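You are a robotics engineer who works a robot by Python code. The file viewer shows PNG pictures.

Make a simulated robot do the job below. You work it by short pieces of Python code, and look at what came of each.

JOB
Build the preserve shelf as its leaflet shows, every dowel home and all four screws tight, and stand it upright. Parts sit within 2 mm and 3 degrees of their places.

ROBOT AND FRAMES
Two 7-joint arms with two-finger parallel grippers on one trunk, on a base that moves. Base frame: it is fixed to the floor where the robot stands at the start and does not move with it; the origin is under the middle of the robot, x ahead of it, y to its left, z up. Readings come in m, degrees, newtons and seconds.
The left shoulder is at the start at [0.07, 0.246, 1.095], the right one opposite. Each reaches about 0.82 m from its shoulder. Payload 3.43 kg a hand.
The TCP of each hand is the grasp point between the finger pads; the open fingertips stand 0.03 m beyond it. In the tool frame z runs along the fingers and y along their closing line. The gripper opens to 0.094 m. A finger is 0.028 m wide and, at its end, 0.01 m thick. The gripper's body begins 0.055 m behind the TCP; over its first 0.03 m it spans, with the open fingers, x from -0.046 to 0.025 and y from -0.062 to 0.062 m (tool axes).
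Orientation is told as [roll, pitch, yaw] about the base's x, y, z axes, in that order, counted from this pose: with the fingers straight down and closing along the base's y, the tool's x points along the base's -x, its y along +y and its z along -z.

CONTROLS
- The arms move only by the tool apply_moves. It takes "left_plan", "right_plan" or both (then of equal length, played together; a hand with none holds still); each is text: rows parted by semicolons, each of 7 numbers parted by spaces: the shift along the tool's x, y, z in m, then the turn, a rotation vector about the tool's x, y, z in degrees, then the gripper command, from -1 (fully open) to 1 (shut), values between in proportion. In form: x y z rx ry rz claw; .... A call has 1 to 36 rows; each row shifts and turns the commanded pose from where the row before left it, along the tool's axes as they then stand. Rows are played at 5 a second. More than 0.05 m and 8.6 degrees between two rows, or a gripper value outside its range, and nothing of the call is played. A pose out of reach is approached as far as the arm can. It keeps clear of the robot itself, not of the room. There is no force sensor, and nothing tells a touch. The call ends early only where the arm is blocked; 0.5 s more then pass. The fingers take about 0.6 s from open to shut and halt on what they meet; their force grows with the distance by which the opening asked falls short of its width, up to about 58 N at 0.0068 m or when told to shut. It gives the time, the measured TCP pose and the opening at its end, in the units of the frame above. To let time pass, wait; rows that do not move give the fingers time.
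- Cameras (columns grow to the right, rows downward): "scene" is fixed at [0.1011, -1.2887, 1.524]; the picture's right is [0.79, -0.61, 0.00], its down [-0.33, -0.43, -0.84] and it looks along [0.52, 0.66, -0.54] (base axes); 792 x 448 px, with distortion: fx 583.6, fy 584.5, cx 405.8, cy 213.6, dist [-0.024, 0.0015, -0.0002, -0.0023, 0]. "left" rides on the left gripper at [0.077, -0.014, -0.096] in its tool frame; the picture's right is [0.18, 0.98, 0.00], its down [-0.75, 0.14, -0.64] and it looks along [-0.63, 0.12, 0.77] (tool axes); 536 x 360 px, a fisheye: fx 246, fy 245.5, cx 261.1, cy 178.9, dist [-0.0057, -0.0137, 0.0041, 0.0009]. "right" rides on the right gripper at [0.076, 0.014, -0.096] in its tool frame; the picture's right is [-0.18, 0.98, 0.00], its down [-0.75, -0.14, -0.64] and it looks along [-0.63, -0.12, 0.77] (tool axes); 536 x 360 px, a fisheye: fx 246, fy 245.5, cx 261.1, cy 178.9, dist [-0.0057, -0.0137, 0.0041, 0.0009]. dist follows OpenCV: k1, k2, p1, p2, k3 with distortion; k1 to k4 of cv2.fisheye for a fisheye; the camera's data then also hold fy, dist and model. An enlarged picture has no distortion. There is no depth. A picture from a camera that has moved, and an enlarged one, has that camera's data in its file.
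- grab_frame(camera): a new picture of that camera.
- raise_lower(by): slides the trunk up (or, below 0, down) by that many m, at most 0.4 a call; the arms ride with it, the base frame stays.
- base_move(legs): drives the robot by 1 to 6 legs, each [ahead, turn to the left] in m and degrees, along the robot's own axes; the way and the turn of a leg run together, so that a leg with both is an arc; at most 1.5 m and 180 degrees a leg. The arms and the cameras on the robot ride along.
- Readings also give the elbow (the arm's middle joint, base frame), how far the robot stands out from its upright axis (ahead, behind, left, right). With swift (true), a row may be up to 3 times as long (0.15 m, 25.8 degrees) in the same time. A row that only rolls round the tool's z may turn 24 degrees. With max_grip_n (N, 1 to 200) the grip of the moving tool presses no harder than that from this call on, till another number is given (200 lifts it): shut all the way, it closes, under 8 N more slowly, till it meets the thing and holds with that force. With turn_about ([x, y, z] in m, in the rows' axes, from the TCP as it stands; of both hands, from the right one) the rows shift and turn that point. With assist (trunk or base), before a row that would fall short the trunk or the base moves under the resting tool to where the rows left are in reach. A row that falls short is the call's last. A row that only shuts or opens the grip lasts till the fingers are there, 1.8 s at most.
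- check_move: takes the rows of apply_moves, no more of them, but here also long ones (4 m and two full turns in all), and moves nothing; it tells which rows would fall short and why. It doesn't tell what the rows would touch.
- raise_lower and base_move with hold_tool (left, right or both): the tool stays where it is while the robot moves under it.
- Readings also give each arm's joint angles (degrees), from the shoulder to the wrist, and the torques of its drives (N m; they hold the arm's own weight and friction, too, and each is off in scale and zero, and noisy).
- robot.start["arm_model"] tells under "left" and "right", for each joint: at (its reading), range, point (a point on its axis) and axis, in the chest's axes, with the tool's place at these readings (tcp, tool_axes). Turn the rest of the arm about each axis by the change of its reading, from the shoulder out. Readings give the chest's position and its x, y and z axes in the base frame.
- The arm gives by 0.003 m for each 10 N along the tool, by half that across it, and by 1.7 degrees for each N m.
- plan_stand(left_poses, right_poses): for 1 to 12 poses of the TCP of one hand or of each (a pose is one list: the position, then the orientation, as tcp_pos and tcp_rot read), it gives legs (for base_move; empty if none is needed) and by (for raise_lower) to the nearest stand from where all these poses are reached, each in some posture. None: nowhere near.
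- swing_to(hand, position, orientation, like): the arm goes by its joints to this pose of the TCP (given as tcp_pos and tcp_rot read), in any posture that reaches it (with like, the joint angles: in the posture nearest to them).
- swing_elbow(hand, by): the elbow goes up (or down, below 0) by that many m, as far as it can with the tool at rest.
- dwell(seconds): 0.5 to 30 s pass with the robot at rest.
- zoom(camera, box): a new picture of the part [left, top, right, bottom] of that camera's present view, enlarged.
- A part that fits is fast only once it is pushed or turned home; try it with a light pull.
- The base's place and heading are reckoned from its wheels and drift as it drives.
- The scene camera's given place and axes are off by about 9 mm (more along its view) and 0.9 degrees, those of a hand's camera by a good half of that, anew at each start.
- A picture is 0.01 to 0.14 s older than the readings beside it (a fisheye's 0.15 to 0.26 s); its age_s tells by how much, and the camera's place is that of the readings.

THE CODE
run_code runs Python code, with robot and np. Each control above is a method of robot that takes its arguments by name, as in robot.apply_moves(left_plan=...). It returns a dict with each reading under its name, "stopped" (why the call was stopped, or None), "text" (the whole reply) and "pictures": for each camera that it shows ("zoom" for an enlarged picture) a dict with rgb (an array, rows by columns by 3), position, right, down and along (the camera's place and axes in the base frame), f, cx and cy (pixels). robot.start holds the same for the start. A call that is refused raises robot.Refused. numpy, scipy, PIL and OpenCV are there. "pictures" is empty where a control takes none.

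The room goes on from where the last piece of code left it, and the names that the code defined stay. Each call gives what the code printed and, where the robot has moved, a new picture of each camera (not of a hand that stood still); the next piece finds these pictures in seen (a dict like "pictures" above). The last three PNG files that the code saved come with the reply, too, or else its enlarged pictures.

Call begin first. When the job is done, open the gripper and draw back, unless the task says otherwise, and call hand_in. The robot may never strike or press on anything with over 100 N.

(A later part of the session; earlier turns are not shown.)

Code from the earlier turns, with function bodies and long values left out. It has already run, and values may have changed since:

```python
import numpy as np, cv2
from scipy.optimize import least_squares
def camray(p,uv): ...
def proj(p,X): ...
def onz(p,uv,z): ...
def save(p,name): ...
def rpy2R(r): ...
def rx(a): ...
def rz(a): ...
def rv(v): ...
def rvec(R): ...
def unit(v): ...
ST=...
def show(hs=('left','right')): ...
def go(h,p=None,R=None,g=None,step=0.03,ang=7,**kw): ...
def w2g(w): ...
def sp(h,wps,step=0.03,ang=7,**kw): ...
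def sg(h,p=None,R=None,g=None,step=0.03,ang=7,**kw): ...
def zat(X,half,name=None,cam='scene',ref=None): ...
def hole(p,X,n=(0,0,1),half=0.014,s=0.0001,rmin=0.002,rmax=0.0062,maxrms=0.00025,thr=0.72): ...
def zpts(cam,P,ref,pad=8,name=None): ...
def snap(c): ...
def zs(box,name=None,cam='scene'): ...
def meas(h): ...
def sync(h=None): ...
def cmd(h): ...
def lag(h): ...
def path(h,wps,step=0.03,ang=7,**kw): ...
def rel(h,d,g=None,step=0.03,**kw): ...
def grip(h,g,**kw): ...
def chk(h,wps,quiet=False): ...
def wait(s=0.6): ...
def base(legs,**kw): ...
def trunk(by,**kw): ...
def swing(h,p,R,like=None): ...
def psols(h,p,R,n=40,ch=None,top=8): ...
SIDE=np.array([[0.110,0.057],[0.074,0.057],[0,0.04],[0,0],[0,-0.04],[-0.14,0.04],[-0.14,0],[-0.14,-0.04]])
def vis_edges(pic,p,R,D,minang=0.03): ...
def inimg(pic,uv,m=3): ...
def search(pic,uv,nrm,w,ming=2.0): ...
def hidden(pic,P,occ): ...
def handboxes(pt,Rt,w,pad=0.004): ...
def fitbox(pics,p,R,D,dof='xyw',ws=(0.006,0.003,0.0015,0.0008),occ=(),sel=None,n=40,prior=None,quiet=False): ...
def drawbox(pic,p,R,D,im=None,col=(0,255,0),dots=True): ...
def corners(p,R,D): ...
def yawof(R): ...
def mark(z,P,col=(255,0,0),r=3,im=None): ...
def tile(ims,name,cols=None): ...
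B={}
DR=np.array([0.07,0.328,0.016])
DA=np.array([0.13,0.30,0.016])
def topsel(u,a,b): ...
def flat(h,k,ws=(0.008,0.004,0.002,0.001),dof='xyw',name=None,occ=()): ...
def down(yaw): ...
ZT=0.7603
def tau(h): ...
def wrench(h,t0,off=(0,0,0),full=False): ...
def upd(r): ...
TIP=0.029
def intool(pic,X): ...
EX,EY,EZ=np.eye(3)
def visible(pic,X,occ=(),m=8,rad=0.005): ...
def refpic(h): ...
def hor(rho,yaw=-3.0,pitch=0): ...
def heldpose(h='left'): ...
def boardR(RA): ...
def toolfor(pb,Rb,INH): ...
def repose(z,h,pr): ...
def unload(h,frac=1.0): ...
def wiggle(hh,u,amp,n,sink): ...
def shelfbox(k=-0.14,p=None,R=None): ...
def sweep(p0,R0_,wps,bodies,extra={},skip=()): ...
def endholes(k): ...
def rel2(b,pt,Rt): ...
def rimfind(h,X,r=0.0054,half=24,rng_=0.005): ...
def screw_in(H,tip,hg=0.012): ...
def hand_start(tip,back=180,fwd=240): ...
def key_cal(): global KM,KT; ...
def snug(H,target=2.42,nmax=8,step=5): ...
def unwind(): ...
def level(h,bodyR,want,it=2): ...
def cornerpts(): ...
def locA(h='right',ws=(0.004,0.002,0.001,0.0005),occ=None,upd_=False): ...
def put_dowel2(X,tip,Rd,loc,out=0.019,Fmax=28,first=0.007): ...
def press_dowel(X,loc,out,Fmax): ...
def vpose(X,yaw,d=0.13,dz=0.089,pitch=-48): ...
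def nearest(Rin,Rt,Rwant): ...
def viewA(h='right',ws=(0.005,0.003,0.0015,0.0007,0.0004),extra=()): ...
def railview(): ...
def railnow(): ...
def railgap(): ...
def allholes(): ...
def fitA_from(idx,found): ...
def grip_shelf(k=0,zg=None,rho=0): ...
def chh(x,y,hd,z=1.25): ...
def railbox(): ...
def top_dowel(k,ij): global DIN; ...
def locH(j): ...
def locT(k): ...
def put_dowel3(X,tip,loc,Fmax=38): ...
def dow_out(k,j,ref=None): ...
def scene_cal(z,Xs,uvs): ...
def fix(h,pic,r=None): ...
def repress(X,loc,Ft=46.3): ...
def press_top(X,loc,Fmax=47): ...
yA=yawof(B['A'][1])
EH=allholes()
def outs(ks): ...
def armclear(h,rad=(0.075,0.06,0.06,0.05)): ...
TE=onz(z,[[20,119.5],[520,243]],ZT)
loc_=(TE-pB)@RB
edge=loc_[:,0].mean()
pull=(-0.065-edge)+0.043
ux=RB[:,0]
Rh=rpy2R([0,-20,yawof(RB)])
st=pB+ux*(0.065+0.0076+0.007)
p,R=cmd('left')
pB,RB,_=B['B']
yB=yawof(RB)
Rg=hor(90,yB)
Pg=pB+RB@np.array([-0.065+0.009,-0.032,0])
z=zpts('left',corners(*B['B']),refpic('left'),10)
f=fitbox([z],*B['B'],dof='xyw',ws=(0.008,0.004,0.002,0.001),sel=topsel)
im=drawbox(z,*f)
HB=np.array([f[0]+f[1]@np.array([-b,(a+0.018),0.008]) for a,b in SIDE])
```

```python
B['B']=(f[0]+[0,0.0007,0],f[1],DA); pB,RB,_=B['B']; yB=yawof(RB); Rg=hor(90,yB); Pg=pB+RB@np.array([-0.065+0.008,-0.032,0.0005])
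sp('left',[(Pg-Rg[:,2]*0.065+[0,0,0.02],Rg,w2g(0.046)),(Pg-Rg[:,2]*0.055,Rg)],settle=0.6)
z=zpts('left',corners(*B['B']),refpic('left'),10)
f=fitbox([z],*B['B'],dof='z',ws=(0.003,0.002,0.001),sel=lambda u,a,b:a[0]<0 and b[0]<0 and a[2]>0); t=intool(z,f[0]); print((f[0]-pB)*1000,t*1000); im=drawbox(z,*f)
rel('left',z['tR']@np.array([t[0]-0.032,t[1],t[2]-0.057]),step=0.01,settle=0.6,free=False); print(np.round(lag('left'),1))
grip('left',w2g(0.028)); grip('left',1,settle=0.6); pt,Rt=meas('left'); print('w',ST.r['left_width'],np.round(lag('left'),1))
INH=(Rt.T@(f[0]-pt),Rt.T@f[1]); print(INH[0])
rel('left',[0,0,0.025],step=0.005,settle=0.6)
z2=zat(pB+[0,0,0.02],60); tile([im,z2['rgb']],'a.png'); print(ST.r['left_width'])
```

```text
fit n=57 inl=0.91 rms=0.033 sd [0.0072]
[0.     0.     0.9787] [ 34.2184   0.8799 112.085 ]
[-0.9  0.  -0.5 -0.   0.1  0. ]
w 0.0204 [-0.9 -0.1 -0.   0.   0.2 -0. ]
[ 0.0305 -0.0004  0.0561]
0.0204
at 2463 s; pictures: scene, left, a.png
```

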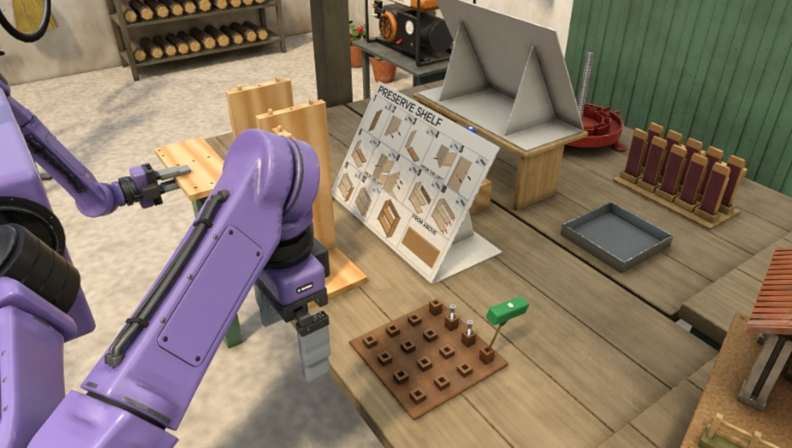

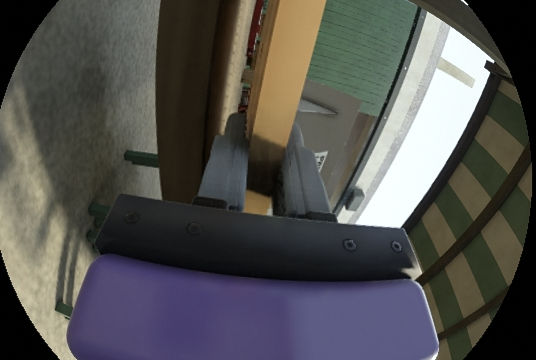

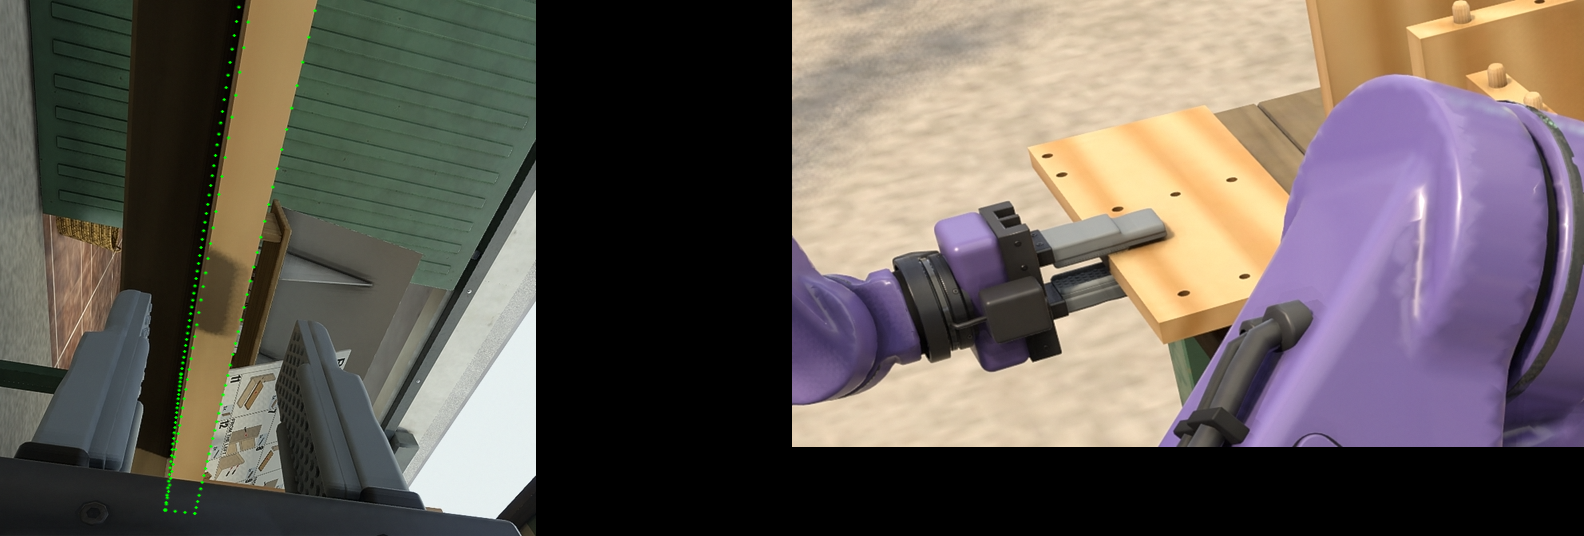

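```python
trunk(0.12)
RBw=B['A'][1]@rx(180); Cw=np.r_[B['A'][0][:2],ZT+0.352]
pl_,Rl_=toolfor(Cw+[0,0,0.05],RBw,INH); print(pl_,rvec(Rl_@hor(-90,yA).T))
W=[(np.array([0.48,0.06,1.02]),hor(90,yA)),(None,hor(0,yA)),(np.array([0.49,0.04,1.10]),hor(-90,yA)),(np.array([0.49,0.02,1.18]),None),(pl_+[0,0,0.015],Rl_),(pl_,None)]
EXO={'s1':shelfbox(),'s2':shelfbox(0),'rail':railbox()}
sweep(*cmd('left'),W,[(INH[0],INH[1],DA)],EXO)
if chk('left',W+[(pl_-[0,0,0.06],None)]):
    path('left',W[:4],ang=5,settle=0.5); show(['left'])
    if not ST.bad: sp('left',W[4:],step=0.02,settle=0.6); show(['left']); armclear('left')
```

```text
chest [0.0155, -0.4239, 1.248]
[ 0.5004 -0.3412  1.162 ] [-0.0087  0.1977 -0.0385]
clear {'table': 0.079, 'key': 0.366, 'tray': 0.36, 'leaf': 0.139, 'nbr': 0.606, 's1': 0.05, 's2': 0.05, 'rail': 0.05}
left hand would fall short: row 25, 26, 27, 28, 29, 30, 31, 32, 33, 34 (row 25: joint 4 at its end (1 is at the shoulder); short by 0.005 m and 0.0 degrees; another posture of the arm reaches the last pose; with assist the robot looks for a place from which the rows are in reach)
at 2466 s; pictures: scene, right, left
```

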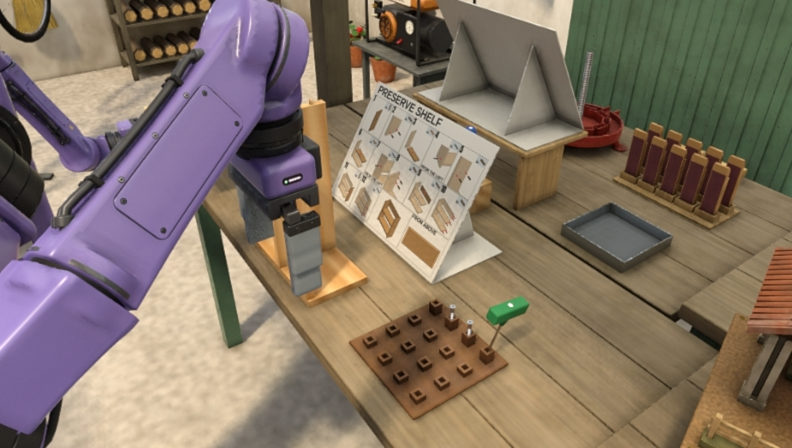

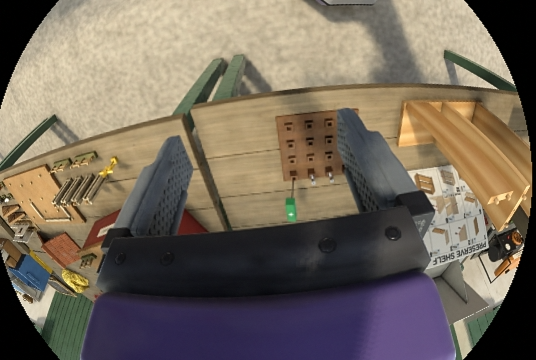

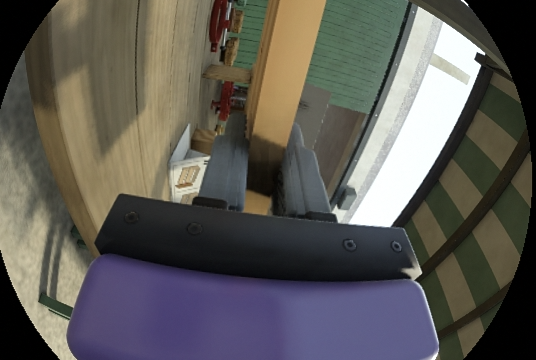

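```python
base([[-0.07,0]])
W=[(np.array([0.48,0.06,1.02]),hor(90,yA)),(None,hor(0,yA)),(np.array([0.50,0.04,1.10]),hor(-90,yA)),(np.array([0.52,0.02,1.18]),None),(np.array([0.53,-0.20,1.18]),None),(pl_+[0,0,0.015],Rl_),(pl_,None)]
sweep(*cmd('left'),W,[(INH[0],INH[1],DA)],EXO)
if chk('left',W+[(pl_-[0,0,0.06],None)]):
    path('left',W[:4],ang=5,settle=0.5); show(['left'])
    if not ST.bad: sp('left',W[4:],step=0.02,settle=0.6); show(['left']); armclear('left')
```

```text
base [-0.0523, -0.4209, -1.9] out [0.455, 0.272, 0.612, 0.598]
clear {'table': 0.079, 'key': 0.366, 'tray': 0.36, 'leaf': 0.131, 'nbr': 0.606, 's1': 0.05, 's2': 0.05, 'rail': 0.05}
every row is in reach
left [0.5203, 0.0194, 1.1793] [-90.2, 0.0, 87.3] w 0.0204 q [86.4, 100.3, 80.6, 117.8, -44.9, 24.2, 28.9] el [0.0105, 0.1132, 1.2502]
base [-0.0523, -0.4209, -1.9] chest [-0.0526, -0.422, 1.2538] t 2478.2
left [0.4999, -0.3408, 1.1619] [-89.7, 0.1, 87.3] w 0.0204 q [84.0, 44.3, 80.1, 126.9, -43.8, 100.2, -22.2] el [0.2559, -0.0044, 1.2212]
base [-0.0523, -0.4209, -1.9] chest [-0.0533, -0.4223, 1.2491] t 2484.5
left {'s1': np.float64(0.113), 's2': np.float64(0.096), 'rail': np.float64(0.126), 'leaf': np.float64(0.335)}
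at 2484 s; pictures: scene, right, left
```

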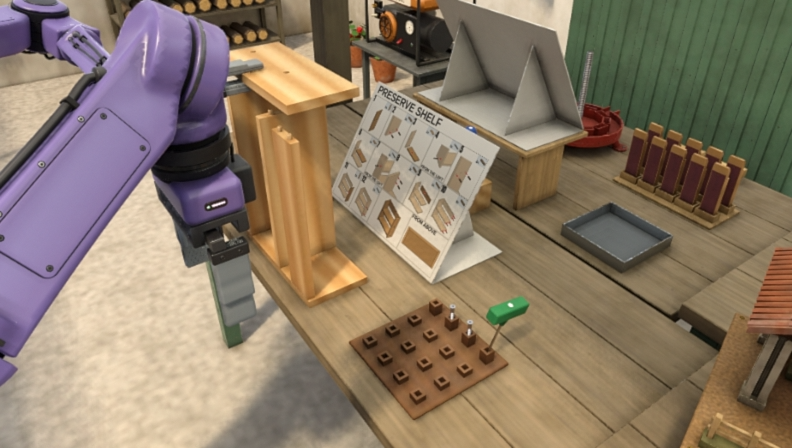

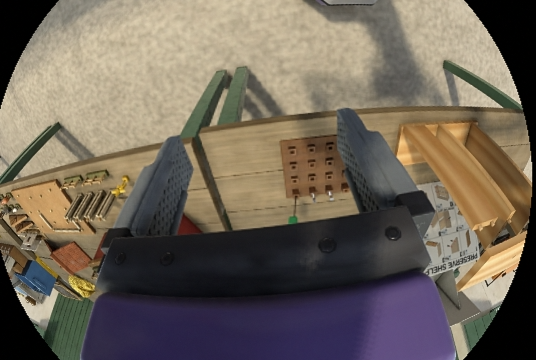

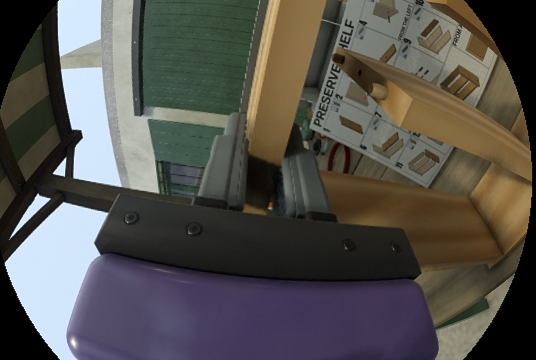

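```python
src='''
def fitrigid(pics,boxes,dof='xyzw',ws=(0.005,0.003,0.0015,0.0007),occ=(),n=60,prior=(5,5,5,.3,.3,1),c=None,sel=None,quiet=False):
    idx=['xyzuvw'.index(k) for k in dof]; c=np.mean([b[0] for b in boxes],0) if c is None else np.array(c); x=np.zeros(len(idx))
    def app(x):
        v=np.zeros(6); v[idx]=x; return v[:3]*1e-3,rv(v[3:])
    def mv(x): t,Q=app(x); return [(c+t+Q@(p-c),Q@R,np.array(D)) for p,R,D in boxes]
    for wm in list(ws)+[ws[-1]]:
        M=[]; cur=mv(x); t,Q=app(x)
        for pic in pics:
            for bi,(p,R,D) in enumerate(cur):
                oc=list(occ)+[(b[0],b[1],b[2]+0.001) for j,b in enumerate(cur) if j!=bi]+(handboxes(pic['tp'],pic['tR'],pic.get('w',0.094)) if 'tp' in pic else [])
                for a,b,f1,f2 in vis_edges(pic,p,R,D):
                    L=np.linalg.norm((b-a)*D/2); U=a+(b-a)*np.linspace(0.03,0.97,max(6,int(L/0.13*n)))[:,None]; P=p+(U*D/2)@R.T
                    if sel is not None: P=P[[bool(sel(q)) for q in P]]
                    P=P[(P-pic['position'])@np.array(pic['along'])>0.02]
                    if len(P)==0: continue
                    uv=proj(pic,P); tg=proj(pic,P+R@unit(b-a)*1e-4)-uv; tg/=np.linalg.norm(tg,axis=1)[:,None]; nr=np.c_[-tg[:,1],tg[:,0]]
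                    ok=inimg(pic,uv)&~hidden(pic,P,oc)
                    if ok.sum()==0: continue
                    P,uv,nr=P[ok],uv[ok],nr[ok]; sc=1/np.linalg.norm(camray(pic,uv+nr)-camray(pic,uv),axis=1)/np.linalg.norm(P-pic['position'],axis=1)
                    off,ok,g=search(pic,uv,nr,max(1.5,wm*np.median(sc)))
                    if ok.sum(): M.append((pic,c+(P[ok]-c-t)@Q,(uv+nr*off[:,None])[ok],nr[ok],sc[ok]))
        def res(x):
            t,Q=app(x); E=[((proj(pic,c+t+(P-c)@Q.T)-q)*nr).sum(1)/sc*1000 for pic,P,q,nr,sc in M]; return np.concatenate(E+[x/np.array(prior)[idx]*0.2])
        s=least_squares(res,x,loss='cauchy',f_scale=wm*1000/4); x=s.x
    e=s.fun; inl=np.abs(e)<0.3
    if not quiet: print('rigid n=%d inl=%.2f rms=%.3f'%(len(e),inl.mean(),e[inl].std()),'x',np.round(x,2),'sd',np.round(np.sqrt(np.diag(np.linalg.inv(s.jac.T@s.jac)))*max(e[inl].std(),0.05),2))
    return mv(x)
def frame(A=None):
    p,R,D=A or B['A']; r=(p+R@np.array([-0.057,-0.110-0.0005,0.008+0.164]),boardR(R@rz(90)),DR)
    return [(p,R,D),shelfbox(0,p,R),shelfbox(-0.14,p,R),r]
def drawall(z,bs,col=(0,255,0),im=None):
    for b in bs: im=drawbox(z,*b,im=im,col=col)
    return im
def relerr(fB,A):
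    p,R,_=A; return fB[0]-(p+R@np.array([0,0,0.344])),rvec(fB[1]@(R@rx(180)).T)
'''
open('lib34.py','w').write(src); exec(src)
rel('left',[0,0,-0.028],step=0.007,settle=0.5)
sp('right',[(np.array([0.42,-0.76,1.20]),down(30)),(np.array([0.52,-0.68,1.21]),rpy2R([0,-25,70])),(np.array([0.54,-0.64,1.20]),rpy2R([0,-40,87]))],settle=0.6); show(['right'])
def bview():
    hp=heldpose(); bB=(hp[0],hp[1],DA); LH=handboxes(*meas('left'),0.02)
    z=zpts('right',np.r_[corners(*bB),corners(*bB)[[2,3,6,7]]-[0,0,0.13]],refpic('right'),8)
    fB=fitrigid([z],[bB],'xyzuvw',occ=LH,prior=(5,5,5,.5,.5,1))[0]
    fA=fitrigid([z],frame(),'xyzw',occ=LH+[(fB[0],fB[1],DA+0.002)],c=Cw,prior=(5,5,1,.3,.3,1)); ST.im=drawall(z,[fB],(255,0,0),drawall(z,fA[1:])); ST.z=z
    return fB,fA[0]
fB,fA=bview(); e,r=relerr(fB,fA); print(np.round(e*1000,2),np.round(r,2)); save(ST.im,'c.png')
```

```text
right [0.539, -0.64, 1.1993] [0.1, -40.1, 86.9] w 0.0935 q [85.4, 43.9, 114.2, 71.4, -30.6, -107.7, -23.8] el [0.2291, -0.8579, 1.2448]
base [-0.0523, -0.4209, -1.9] chest [-0.0528, -0.4214, 1.2484] t 2491.0
rigid n=358 inl=1.00 rms=0.058 x [-2.07 -2.21  1.21  0.   -0.26  0.1 ] sd [0.01 0.03 0.01 0.   0.01 0.01]
rigid n=416 inl=0.95 rms=0.141 x [ 0.21  1.88 -2.13 -0.57] sd [0.04 0.15 0.12 0.03]
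[-3.44 -2.7  25.44] [ 0.01 -0.32  0.88]
at 2491 s; pictures: scene, right, left, c.png
```

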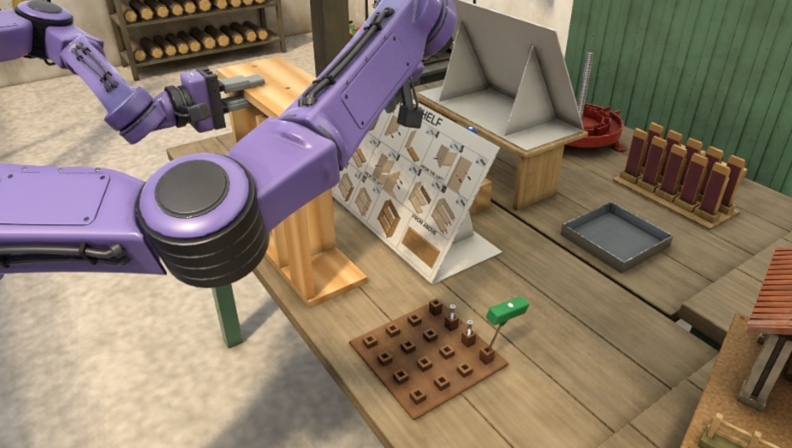

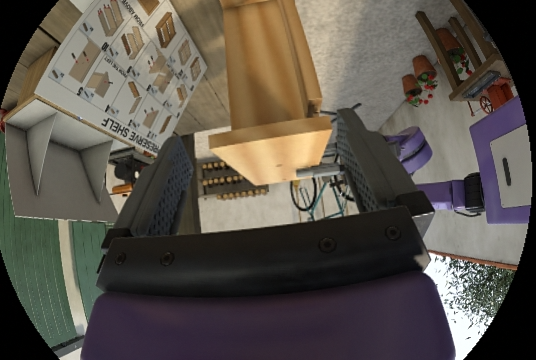

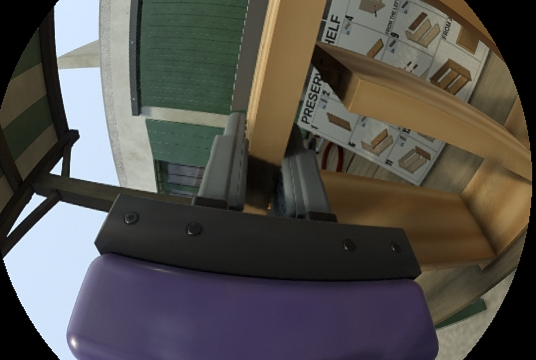

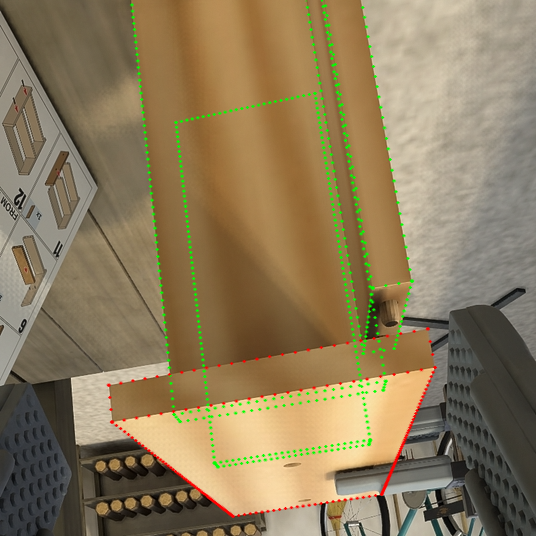

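```python
hp=heldpose(); pt,Rt=meas('left'); INH_R=(Rt.T@(fB[0]-pt),Rt.T@fB[1])
zl=zs([150,0,520,300],None,'left')
fBl=fitrigid([zl],[(hp[0],hp[1],DA)],'xzuvw',prior=(2,2,2,.5,.5,.5),ws=(0.003,0.0015,0.0007))[0]
fAl=fitrigid([zl],frame(),'xyzw',occ=[(hp[0],hp[1],DA+0.002)],c=Cw,prior=(5,5,2,.3,.3,1)); e,r=relerr(fBl,fAl[0]); print('left cam',np.round(e*1000,2),np.round(r,2)); iml=drawall(zl,[fBl],(255,0,0),drawall(zl,fAl))
rel('left',[0,0,0.10],step=0.02,settle=0.6)
hp=heldpose(); tops=np.array([q for b in frame()[1:] for q in corners(*b) if q[2]>1.0]); z=zpts('right',np.r_[tops,tops-[0,0,0.05]],refpic('right'),8)
DO=[(EH[k]+[0,0,0.005],np.eye(3),np.array([0.011,0.011,0.013])) for k in (0,1,2,4,5,7)]
fA2=fitrigid([z],frame()[1:3],'xyzw',occ=[(hp[0],hp[1],DA+0.004),frame()[3]]+DO,c=Cw,prior=(5,5,2,.3,.3,1))
fr_=fitrigid([z],frame()[3:],'xyz',occ=DO,c=Cw,prior=(5,5,2,.3,.3,1))
p,R,_=fA2[0]; RA_=np.stack([R[:,0],np.cross(EZ,R[:,0]),EZ],1); A2=(p-RA_@np.array([0,-0.018,0.172]),RA_,DA); print('A',A2[0],yawof(A2[1]),'rail off',np.round((fr_[0][0]-frame(A2)[3][0])*1000,2))
e,r=relerr(fB,A2); print('right cam',np.round(e*1000,2),np.round(r,2))
tile([iml,drawall(z,fA2+fr_)],'a.png'); zfr=z
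```

```text
rigid n=197 inl=0.99 rms=0.061 x [-2.28  0.23  0.15 -0.36  0.16] sd [0.11 0.01 0.01 0.01 0.09]
rigid n=1043 inl=0.59 rms=0.134 x [ 0.16 -0.27 -1.45  0.01] sd [0.02 0.01 0.04 0.01]
left cam [-3.6   1.65 23.8 ] [ 0.16 -0.42  0.35]
rigid n=360 inl=0.94 rms=0.123 x [-1.32 -1.74  0.7  -0.17] sd [0.06 0.21 0.06 0.03]
rigid n=180 inl=0.99 rms=0.077 x [-0.88 -0.92  0.38] sd [0.02 0.19 0.09]
A [ 0.5536 -0.3762  0.769 ] -3.0064188952501643 rail off [ 0.76  0.64 -0.31]
right cam [-1.91  0.92 22.62] [ 0.01 -0.32  0.47]
at 2493 s; pictures: scene, left, a.png
```

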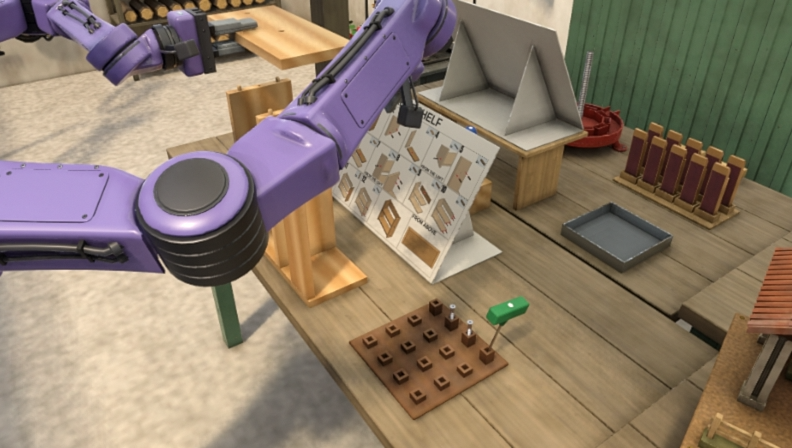

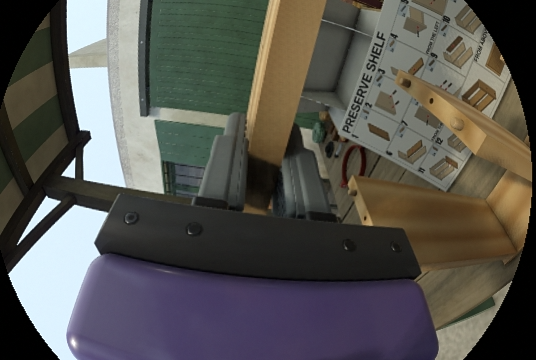

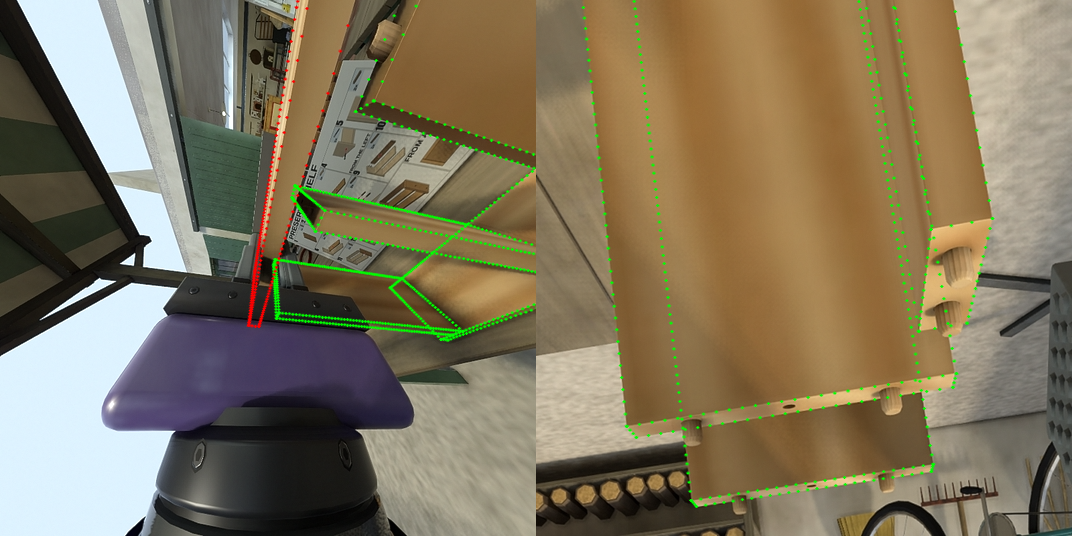

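```python
VP=(zfr['tp'],zfr['tR']); FR=fA2+fr_; INH=INH_R
def bnow(pr=False):
    hp=heldpose(); bB=(hp[0],hp[1],DA); LH=handboxes(*meas('left'),0.02)
    z=repose(zpts('right',np.r_[corners(*bB),corners(*bB)[[2,3,6,7]]-[0,0,0.09]],refpic('right'),8),'right',VP)
    fB=fitrigid([z],[bB],'xyzuvw',occ=LH,prior=(5,5,5,.5,.5,1),ws=(0.003,0.0015,0.0007),quiet=not pr)[0]
    g=fitrigid([z],FR,'xz',occ=LH+[(fB[0],fB[1],DA+0.002)]+DO,prior=(3,3,3,.3,.3,1),ws=(0.003,0.0015,0.0007),quiet=not pr); d=g[0][0]-FR[0][0]
    ST.im=drawall(z,[fB],(255,0,0),drawall(z,g)); ST.z=z; ST.f=fB; e,r=relerr(fB,(A2[0]+d,A2[1],DA)); print('  B err',np.round(e*1000,2),np.round(r,2),'frame shift',np.round(d*1000,2)); return e,r
rel('left',[0,0,-0.10],step=0.015,settle=0.6)
for k in range(7):
    e,r=bnow(); e=e-[0.0001,0,0.0115]; r=r-[0,0,0.08]
    if np.linalg.norm(e[:2])<0.0005 and abs(e[2])<0.001 and np.abs(r).max()<0.17: break
    if k==6: break
    g=1 if k==0 else 0.7; Q=rv(-r*g); c=ST.f[0]; p,R=cmd('left'); go('left',c-e*g+Q@(p-c),Q@R,step=0.005,settle=0.6,free=False)
save(ST.im,'c.png')
```

```text
B err [-2.27 -0.35 22.25] [ 0.05 -0.26  0.51] frame shift [-0.04  0.    0.01]
  B err [ 0.19 -0.68 11.79] [0.22 0.03 0.02] frame shift [0.06 0.   0.05]
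  B err [-0.11 -0.13 11.72] [0.22 0.03 0.01] frame shift [0.1  0.   0.04]
  B err [-0.27  0.58 10.68] [-0.29  0.28  0.03] frame shift [0.03 0.   0.06]
  B err [ 0.28  0.53 11.66] [-0.02 -0.11  0.04] frame shift [0.08 0.   0.03]
  B err [ 0.26  0.56 11.58] [-0.02 -0.09  0.02] frame shift [0.07 0.   0.03]
  B err [ 0.15 -0.32 11.4 ] [-0.01 -0.07  0.03] frame shift [0.07 0.   0.13]
at 2502 s; pictures: scene, left, c.png
```

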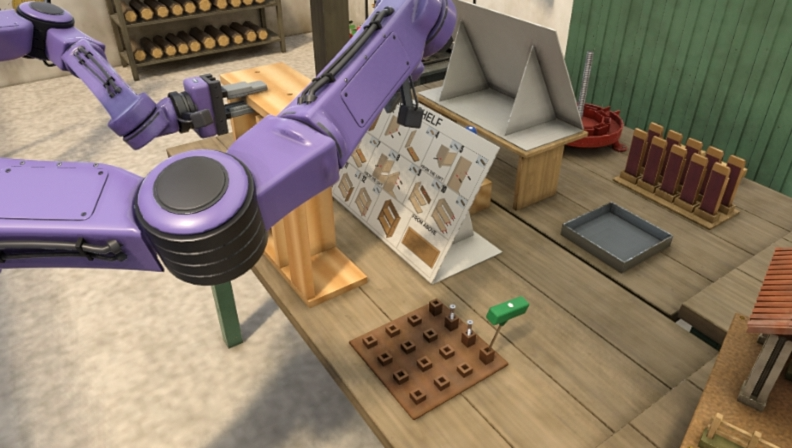

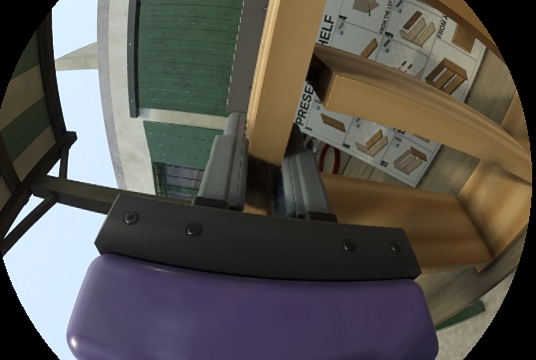

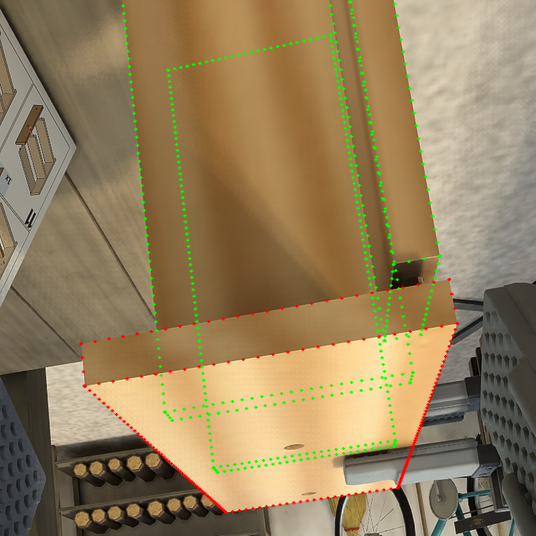

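```python
tL0=(tau('left')+[wait(0.5),tau('left')][1])/2
for d in (0.002,0.002,0.002,0.002,0.002):
    rel('left',[0,0,-d],step=0.001,free=False,settle=0.5); e,r=bnow(); F=wrench('left',tL0,INH[0]); print('F',np.round(F,1),'lag',np.round(lag('left'),1))
    if F[2]>7 or ST.bad: break
z2=zat(EH[1]+[0,0,0.005],50); tile([ST.im,z2['rgb']],'a.png')
```

```text
B err [ 0.1  -0.42 10.44] [-0.01 -0.07  0.04] frame shift [0.04 0.   0.11]
F [ 0.2 -0.1 -0.2] lag [ 0.1  0.7 -0.9 -0.  -0.   0.3]
  B err [-0.18 -0.54  7.51] [-0.02 -0.06  0.03] frame shift [0.04 0.   0.05]
F [-0.2  0.  -0.1] lag [ 0.7  0.8  0.3 -0.1 -0.   0.2]
  B err [0.29 0.51 6.42] [ 0.02 -0.04  0.13] frame shift [-0.22  0.    0.01]
F [0.1 2.1 0.7] lag [ 0.3 -0.8 -0.6 -0.1  0.   0.1]
  B err [0.27 0.31 6.37] [ 0.03 -0.14  0.13] frame shift [ 0.1   0.   -0.22]
F [2.8 0.4 5.2] lag [ 0.6 -0.4 -2.8 -0.1  0.3  0.1]
  B err [ 0.38 -0.02  6.49] [-0.08 -0.3   0.14] frame shift [ 0.62  0.   -0.54]
F [3.5 1.3 8.4] lag [ 0.   0.  -4.   0.   0.4  0.1]
at 2509 s; pictures: scene, left, a.png
```

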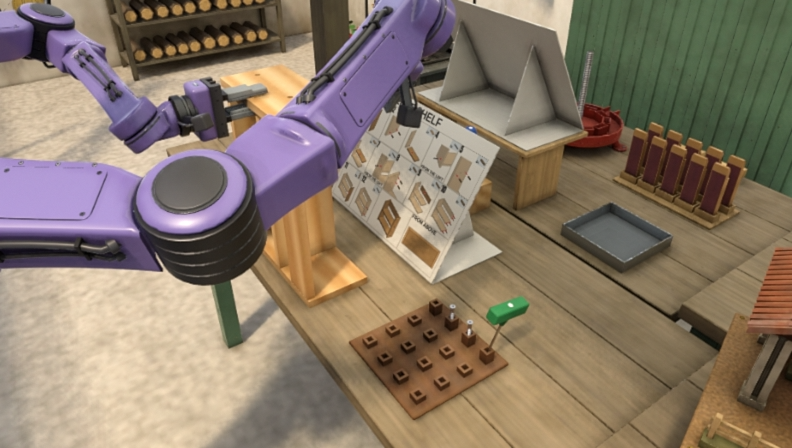

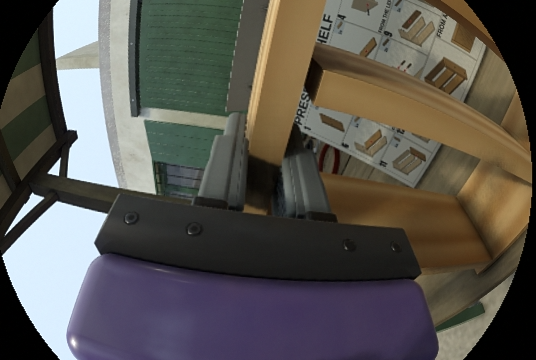

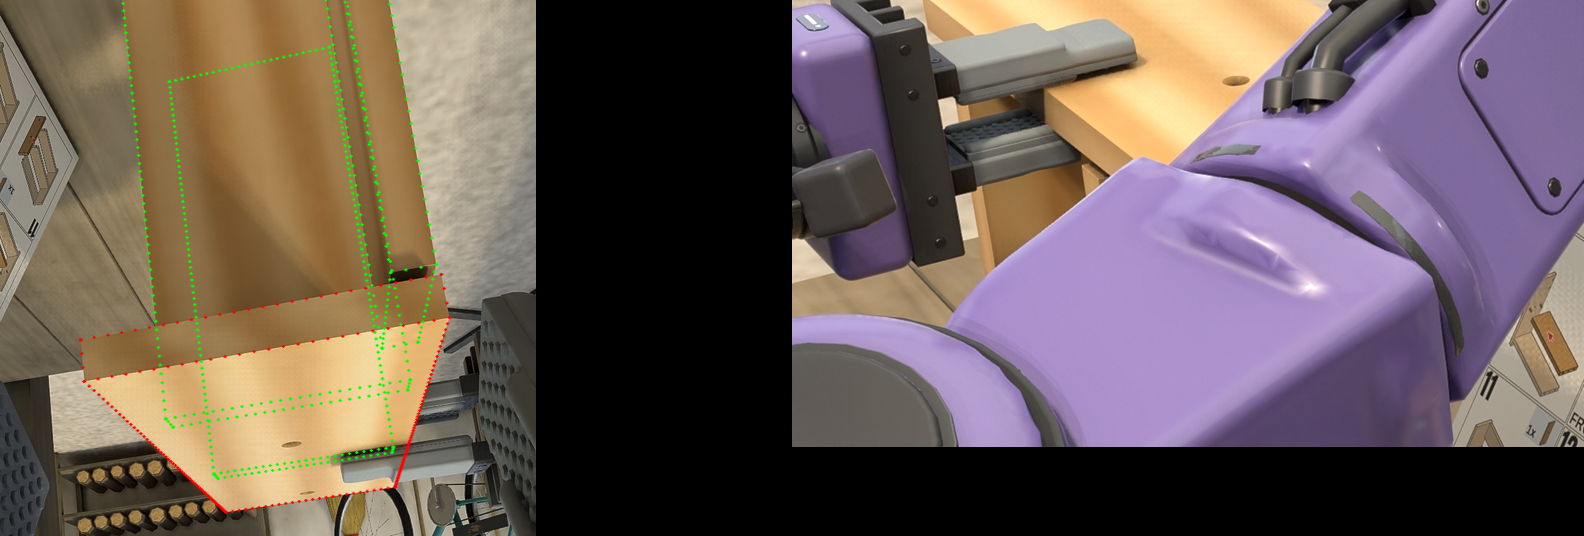

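```python
unload('left'); grip('left',w2g(0.028),settle=0.5); grip('left',w2g(0.044),settle=0.5); sync('left')
p,R=cmd('left'); sp('left',[(p-R[:,2]*0.07,None,None,0.015)],settle=0.5)
hp=ST.f; z=repose(zpts('right',corners(*hp),refpic('right'),8),'right',VP); fB=fitrigid([z],[hp],'xyzuvw',ws=(0.003,0.0015,0.0007))[0]; print(np.round(relerr(fB,A2)[0]*1000,2),np.round(relerr(fB,A2)[1],2))
B['A']=(np.r_[A2[0][:2],ZT+0.008],A2[1],DA); yA=yawof(A2[1])
sp('right',[(np.array([0.50,-0.70,1.22]),rpy2R([0,-20,60])),(np.array([0.36,-0.74,1.24]),down(-3))])
s=shelfbox(0); Rl_=hor(0,yA); P=s[0]-Rl_[:,2]*0.020
W=[(np.array([0.42,-0.36,1.05]),hor(-90,yA)),(np.array([0.42,-0.385,0.96]),Rl_),(P-Rl_[:,2]*0.09,None)]
sp('left',W,settle=0.6); show()
z=zpts('left',corners(*s),refpic('left'),12); f=fitbox([z],*s,dof='y',ws=(0.004,0.002,0.001),quiet=True); t=intool(z,f[0]); print('t',t*1000); save(drawbox(z,*f),'c.png')
```

```text
unloaded [-0.  -0.4 -0.7 -0.  -0.1  0. ]
rigid n=465 inl=1.00 rms=0.040 x [-0.14  0.5  -0.1  -0.01  0.09  0.01] sd [0.01 0.02 0.01 0.   0.01 0.  ]
[0.86 0.48 5.85] [-0.09 -0.21  0.15]
left [0.443, -0.389, 0.9388] [-65.6, -89.9, 62.4] w 0.0441 q [71.4, 19.8, 53.3, 104.1, -69.0, 120.9, -96.9] el [0.2872, -0.1133, 1.1384]
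right [0.3601, -0.74, 1.2394] [0.1, 0.2, -3.0] w 0.0935 q [125.2, 68.9, 80.9, 111.3, -17.2, -137.1, 97.3] el [0.1082, -0.9336, 1.3204]
base [-0.0523, -0.4209, -1.9] chest [-0.0544, -0.4219, 1.2472] t 2523.5
t [ -0.1081   2.758  109.1942]
at 2524 s; pictures: scene, right, left, c.png
```

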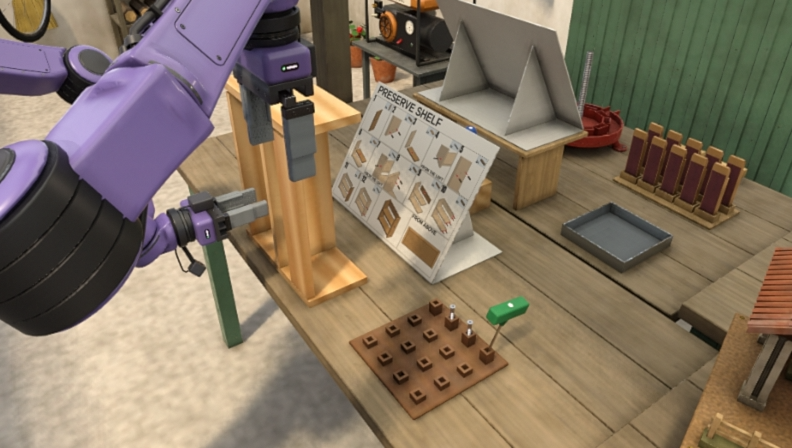

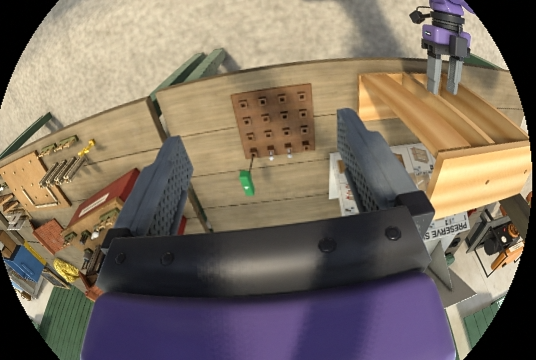

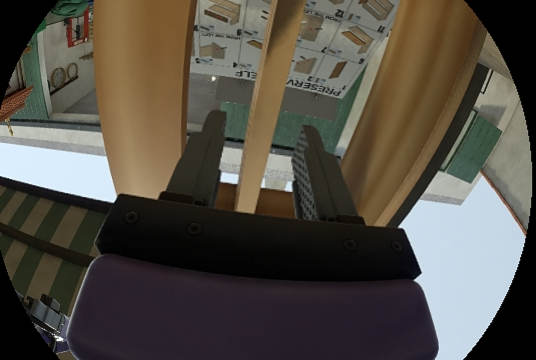

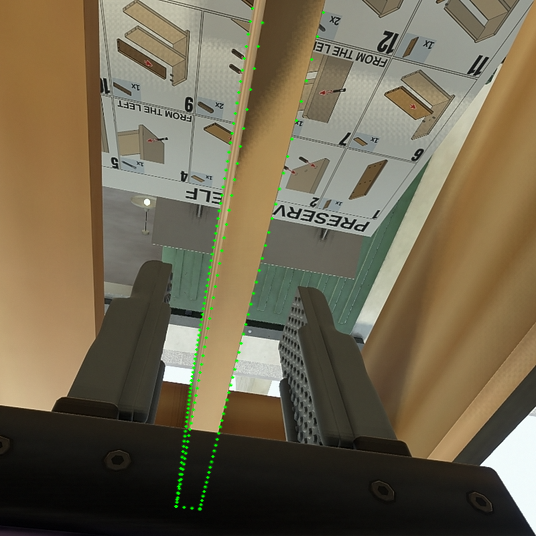

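```python
sg('left',cmd('left')[0]+z['tR']@np.array([0,t[1],t[2]-0.035]),step=0.015,settle=0.6,free=False)
upd(robot.swing_elbow(hand='left',by=-0.08)); wait(0.5); sync('left')
base([[0.065,0],[0.135,12]],hold_tool='left'); show(); armclear('left')
sg('right',[0.55,-0.40,1.27],down(yA),settle=0.6)
B['B']=(np.r_[B['A'][0][:2],ZT+0.352+0.0058],B['A'][1],DA)
im=flat('right','B',ws=(0.012,0.008,0.004,0.002,0.001)); B['A']=(np.r_[B['B'][0][:2],ZT+0.008],B['B'][1],DA); yA=yawof(B['A'][1])
s=shelfbox(0); z=zpts('left',corners(*s),refpic('left'),12); f=fitbox([z],*s,dof='xy',ws=(0.003,0.002,0.001),prior=[3,3,1,1,1,1]); t=intool(z,f[0]); print('t',t*1000,(f[0]-s[0])*1000); tile([im,drawbox(z,*f)],'a.png')
```

```text
base [0.1532, -0.4157, 9.8] out [0.478, 0.272, 0.39, 0.576]
left [0.5201, -0.394, 0.9396] [-66.1, -89.9, 62.7] w 0.0441 q [33.6, 22.1, 77.6, 109.6, -94.4, 103.3, -114.2] el [0.3106, -0.0546, 1.0161]
right [0.6207, -0.6435, 1.2394] [0.2, 0.0, 8.9] w 0.0935 q [125.7, 69.1, 80.3, 111.4, -17.5, -136.6, 96.8] el [0.4144, -0.8857, 1.3212]
base [0.1532, -0.4157, 9.8] chest [0.15, -0.4154, 1.2496] t 2533.4
left {'s1': np.float64(0.111), 's2': np.float64(0.052), 'rail': np.float64(0.068), 'leaf': np.float64(0.285)}
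fit n=251 inl=0.76 rms=0.141 sd [0.0175 0.0245 0.0103]
B [ 0.5577 -0.3767  1.1181] yaw -2.82 
fit n=131 inl=0.92 rms=0.128 sd [0.1373 0.0192]
t [-0.3212  1.2367 34.8674] [-1.3073  0.333   0.    ]
at 2536 s; pictures: scene, right, left, a.png
```

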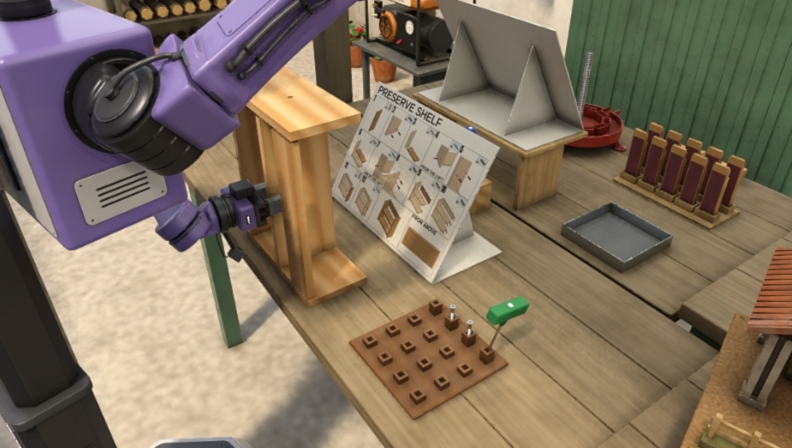

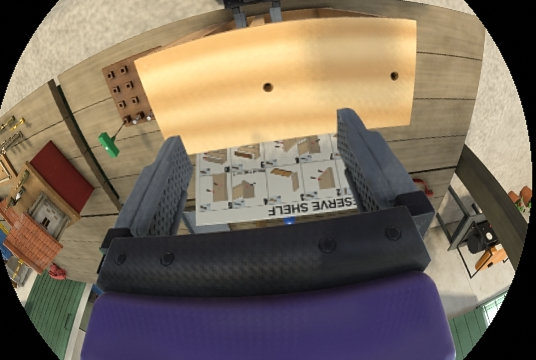

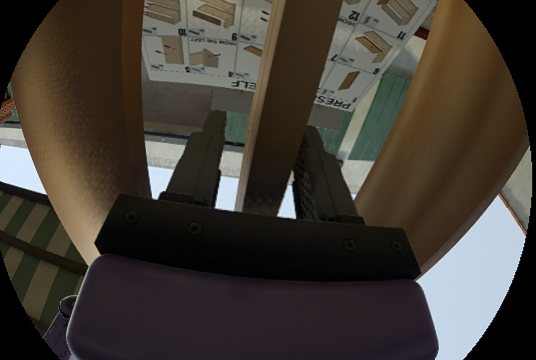

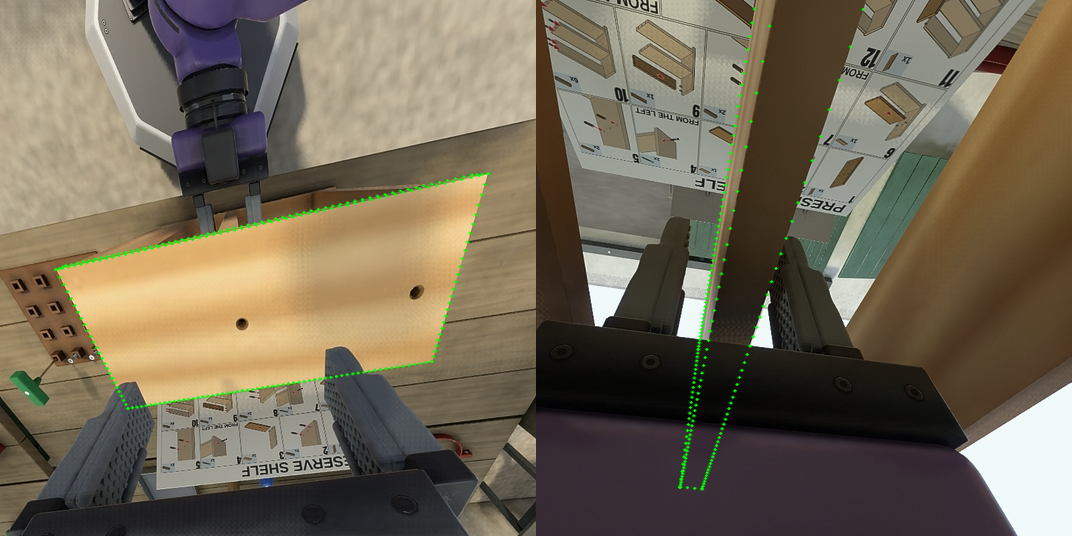

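```python
sg('left',cmd('left')[0]+z['tR']@np.array([0,t[1],t[2]-0.021]),step=0.008,settle=0.6,free=False)
grip('left',w2g(0.027)); grip('left',1,settle=0.6); print('w',ST.r['left_width'],np.round(lag('left'),1))
ZB=ZT+0.360
def onB(a,b): p,R,_=B['A']; return np.r_[(p+R@np.array([-b,-(a+0.018),0]))[:2],ZB]
def tap(a,b,gap,Ft=40,wig=0,n=2):
    P=onB(a,b); p,R=cmd('right')
    sp('right',[(np.r_[p[:2],max(p[2],ZB+TIP+gap+0.012)],None,1,0.015),(P+[0,0,TIP+gap+0.012],down(yA)),(P+[0,0,TIP+gap+0.003],None,None,0.005)],settle=0.5); t0=tau('right'); F=np.zeros(3); z0=None
    for k in range(6):
        d=0.012 if k==0 else float(np.clip((Ft-F[2])/2500,0.001,0.008)); rel('right',[0,0,-d],step=0.002,free=False,settle=0.5); F=wrench('right',t0); z=(meas('right')[0][2]-TIP-ZB)*1000
        z0=z if z0 is None else z0
        if F[2]>Ft-2 or ST.bad or lag('right')[2]<-20: break
    z1=z
    if wig and not ST.bad:
        wiggle('right',B['A'][1][:,0],wig,n,0.0002); z=(meas('right')[0][2]-TIP-ZB)*1000
    print('tap a%.3f b%.3f: gap %.1f -> %.1f -> %.1f F %.0f lag %.1f'%(a,b,z0,z1,z,F[2],lag('right')[2]),'L',np.round(lag('left')[:3],1))
    rel('right',[0,0,-lag('right')[2]/1000+0.008],step=0.008,free=False); return z/1000
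g=0.006
for a,b in ((-0.01,0.02),(-0.145,0.0),(0.10,0.045),(0.0,-0.045)): tap(a,b,g)
```

```text
w 0.0201 [-0.4 -0.2 -0.3 -0.   0.  -0.2]
tap a-0.010 b0.020: gap 6.4 -> 3.5 -> 3.5 F 39 lag -15.6 L [-0.1  0.3  1. ]
tap a-0.145 b0.000: gap 5.1 -> 2.1 -> 2.1 F 38 lag -18.0 L [ 0.2 -0.2  0.2]
tap a0.100 b0.045: gap 4.3 -> 2.2 -> 2.2 F 39 lag -15.4 L [-0.1 -0.1 -0.3]
tap a0.000 b-0.045: gap 2.4 -> 1.5 -> 1.5 F 39 lag -17.3 L [-0.3 -1.5  0.1]
at 2577 s; pictures: scene, right, left
```

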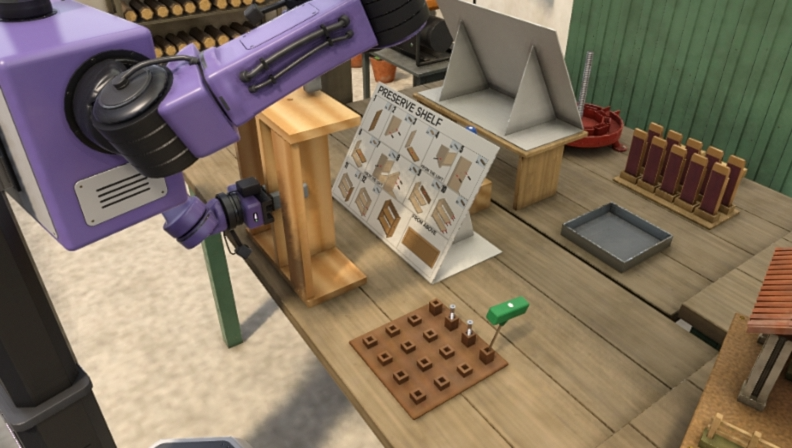

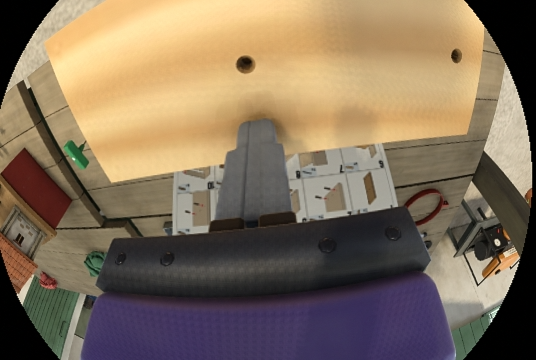

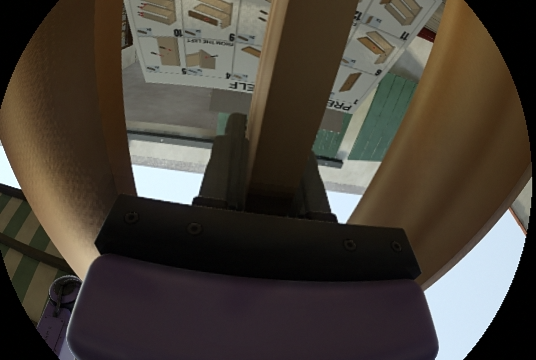

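```python
for a,b in ((-0.148,0.045),(0.112,0.048),(-0.148,-0.045),(0.08,-0.035)):
    tap(a,b,0.003,41,0.002,2)
    if ST.bad: break
wait(0.5); z=zat(onB(0.05,0.065)-[0,0,0.016],60); save(z,'c.png')
```

```text
tap a-0.148 b0.045: gap 1.8 -> 0.8 -> 0.5 F 40 lag -16.7 L [0.3 0.  0.5]
tap a0.112 b0.048: gap 2.4 -> 1.9 -> 1.9 F 40 lag -15.7 L [ 0.3 -1.   0.5]
tap a-0.148 b-0.045: gap 0.9 -> 0.6 -> 0.7 F 40 lag -19.1 L [ 0.3 -0.2 -0.4]
tap a0.080 b-0.035: gap 1.7 -> 0.7 -> 0.7 F 40 lag -17.7 L [-0.4 -0.4  0. ]
at 2630 s; pictures: scene, right, c.png
```

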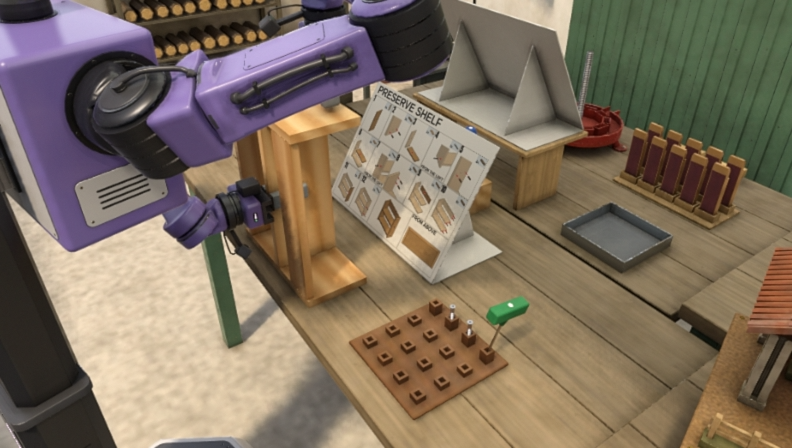

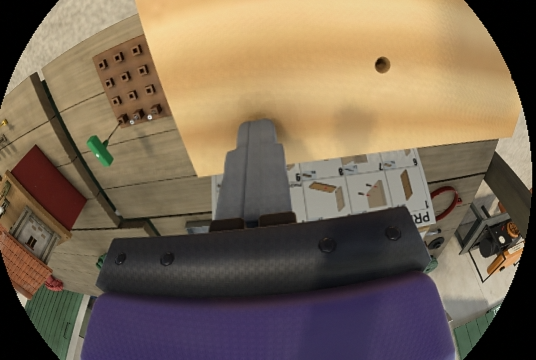

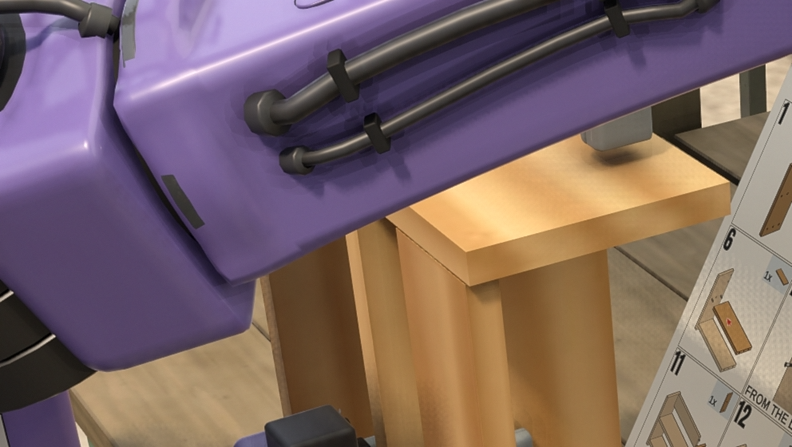

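```python
sp('right',[(cmd('right')[0]+[0,0,0.04],None),(np.array([0.58,-0.27,1.24]),down(yA))],settle=0.5)
ref=snap('scene'); ims=[]
for a in (0.092,0.0,-0.14): ims.append(zat(onB(a,0.065)-[0,0,0.016],16,ref=ref)['rgb'][:,100:700])
tile(ims,'a.png')
```

```text
at 2633 s; pictures: scene, right, a.png
```

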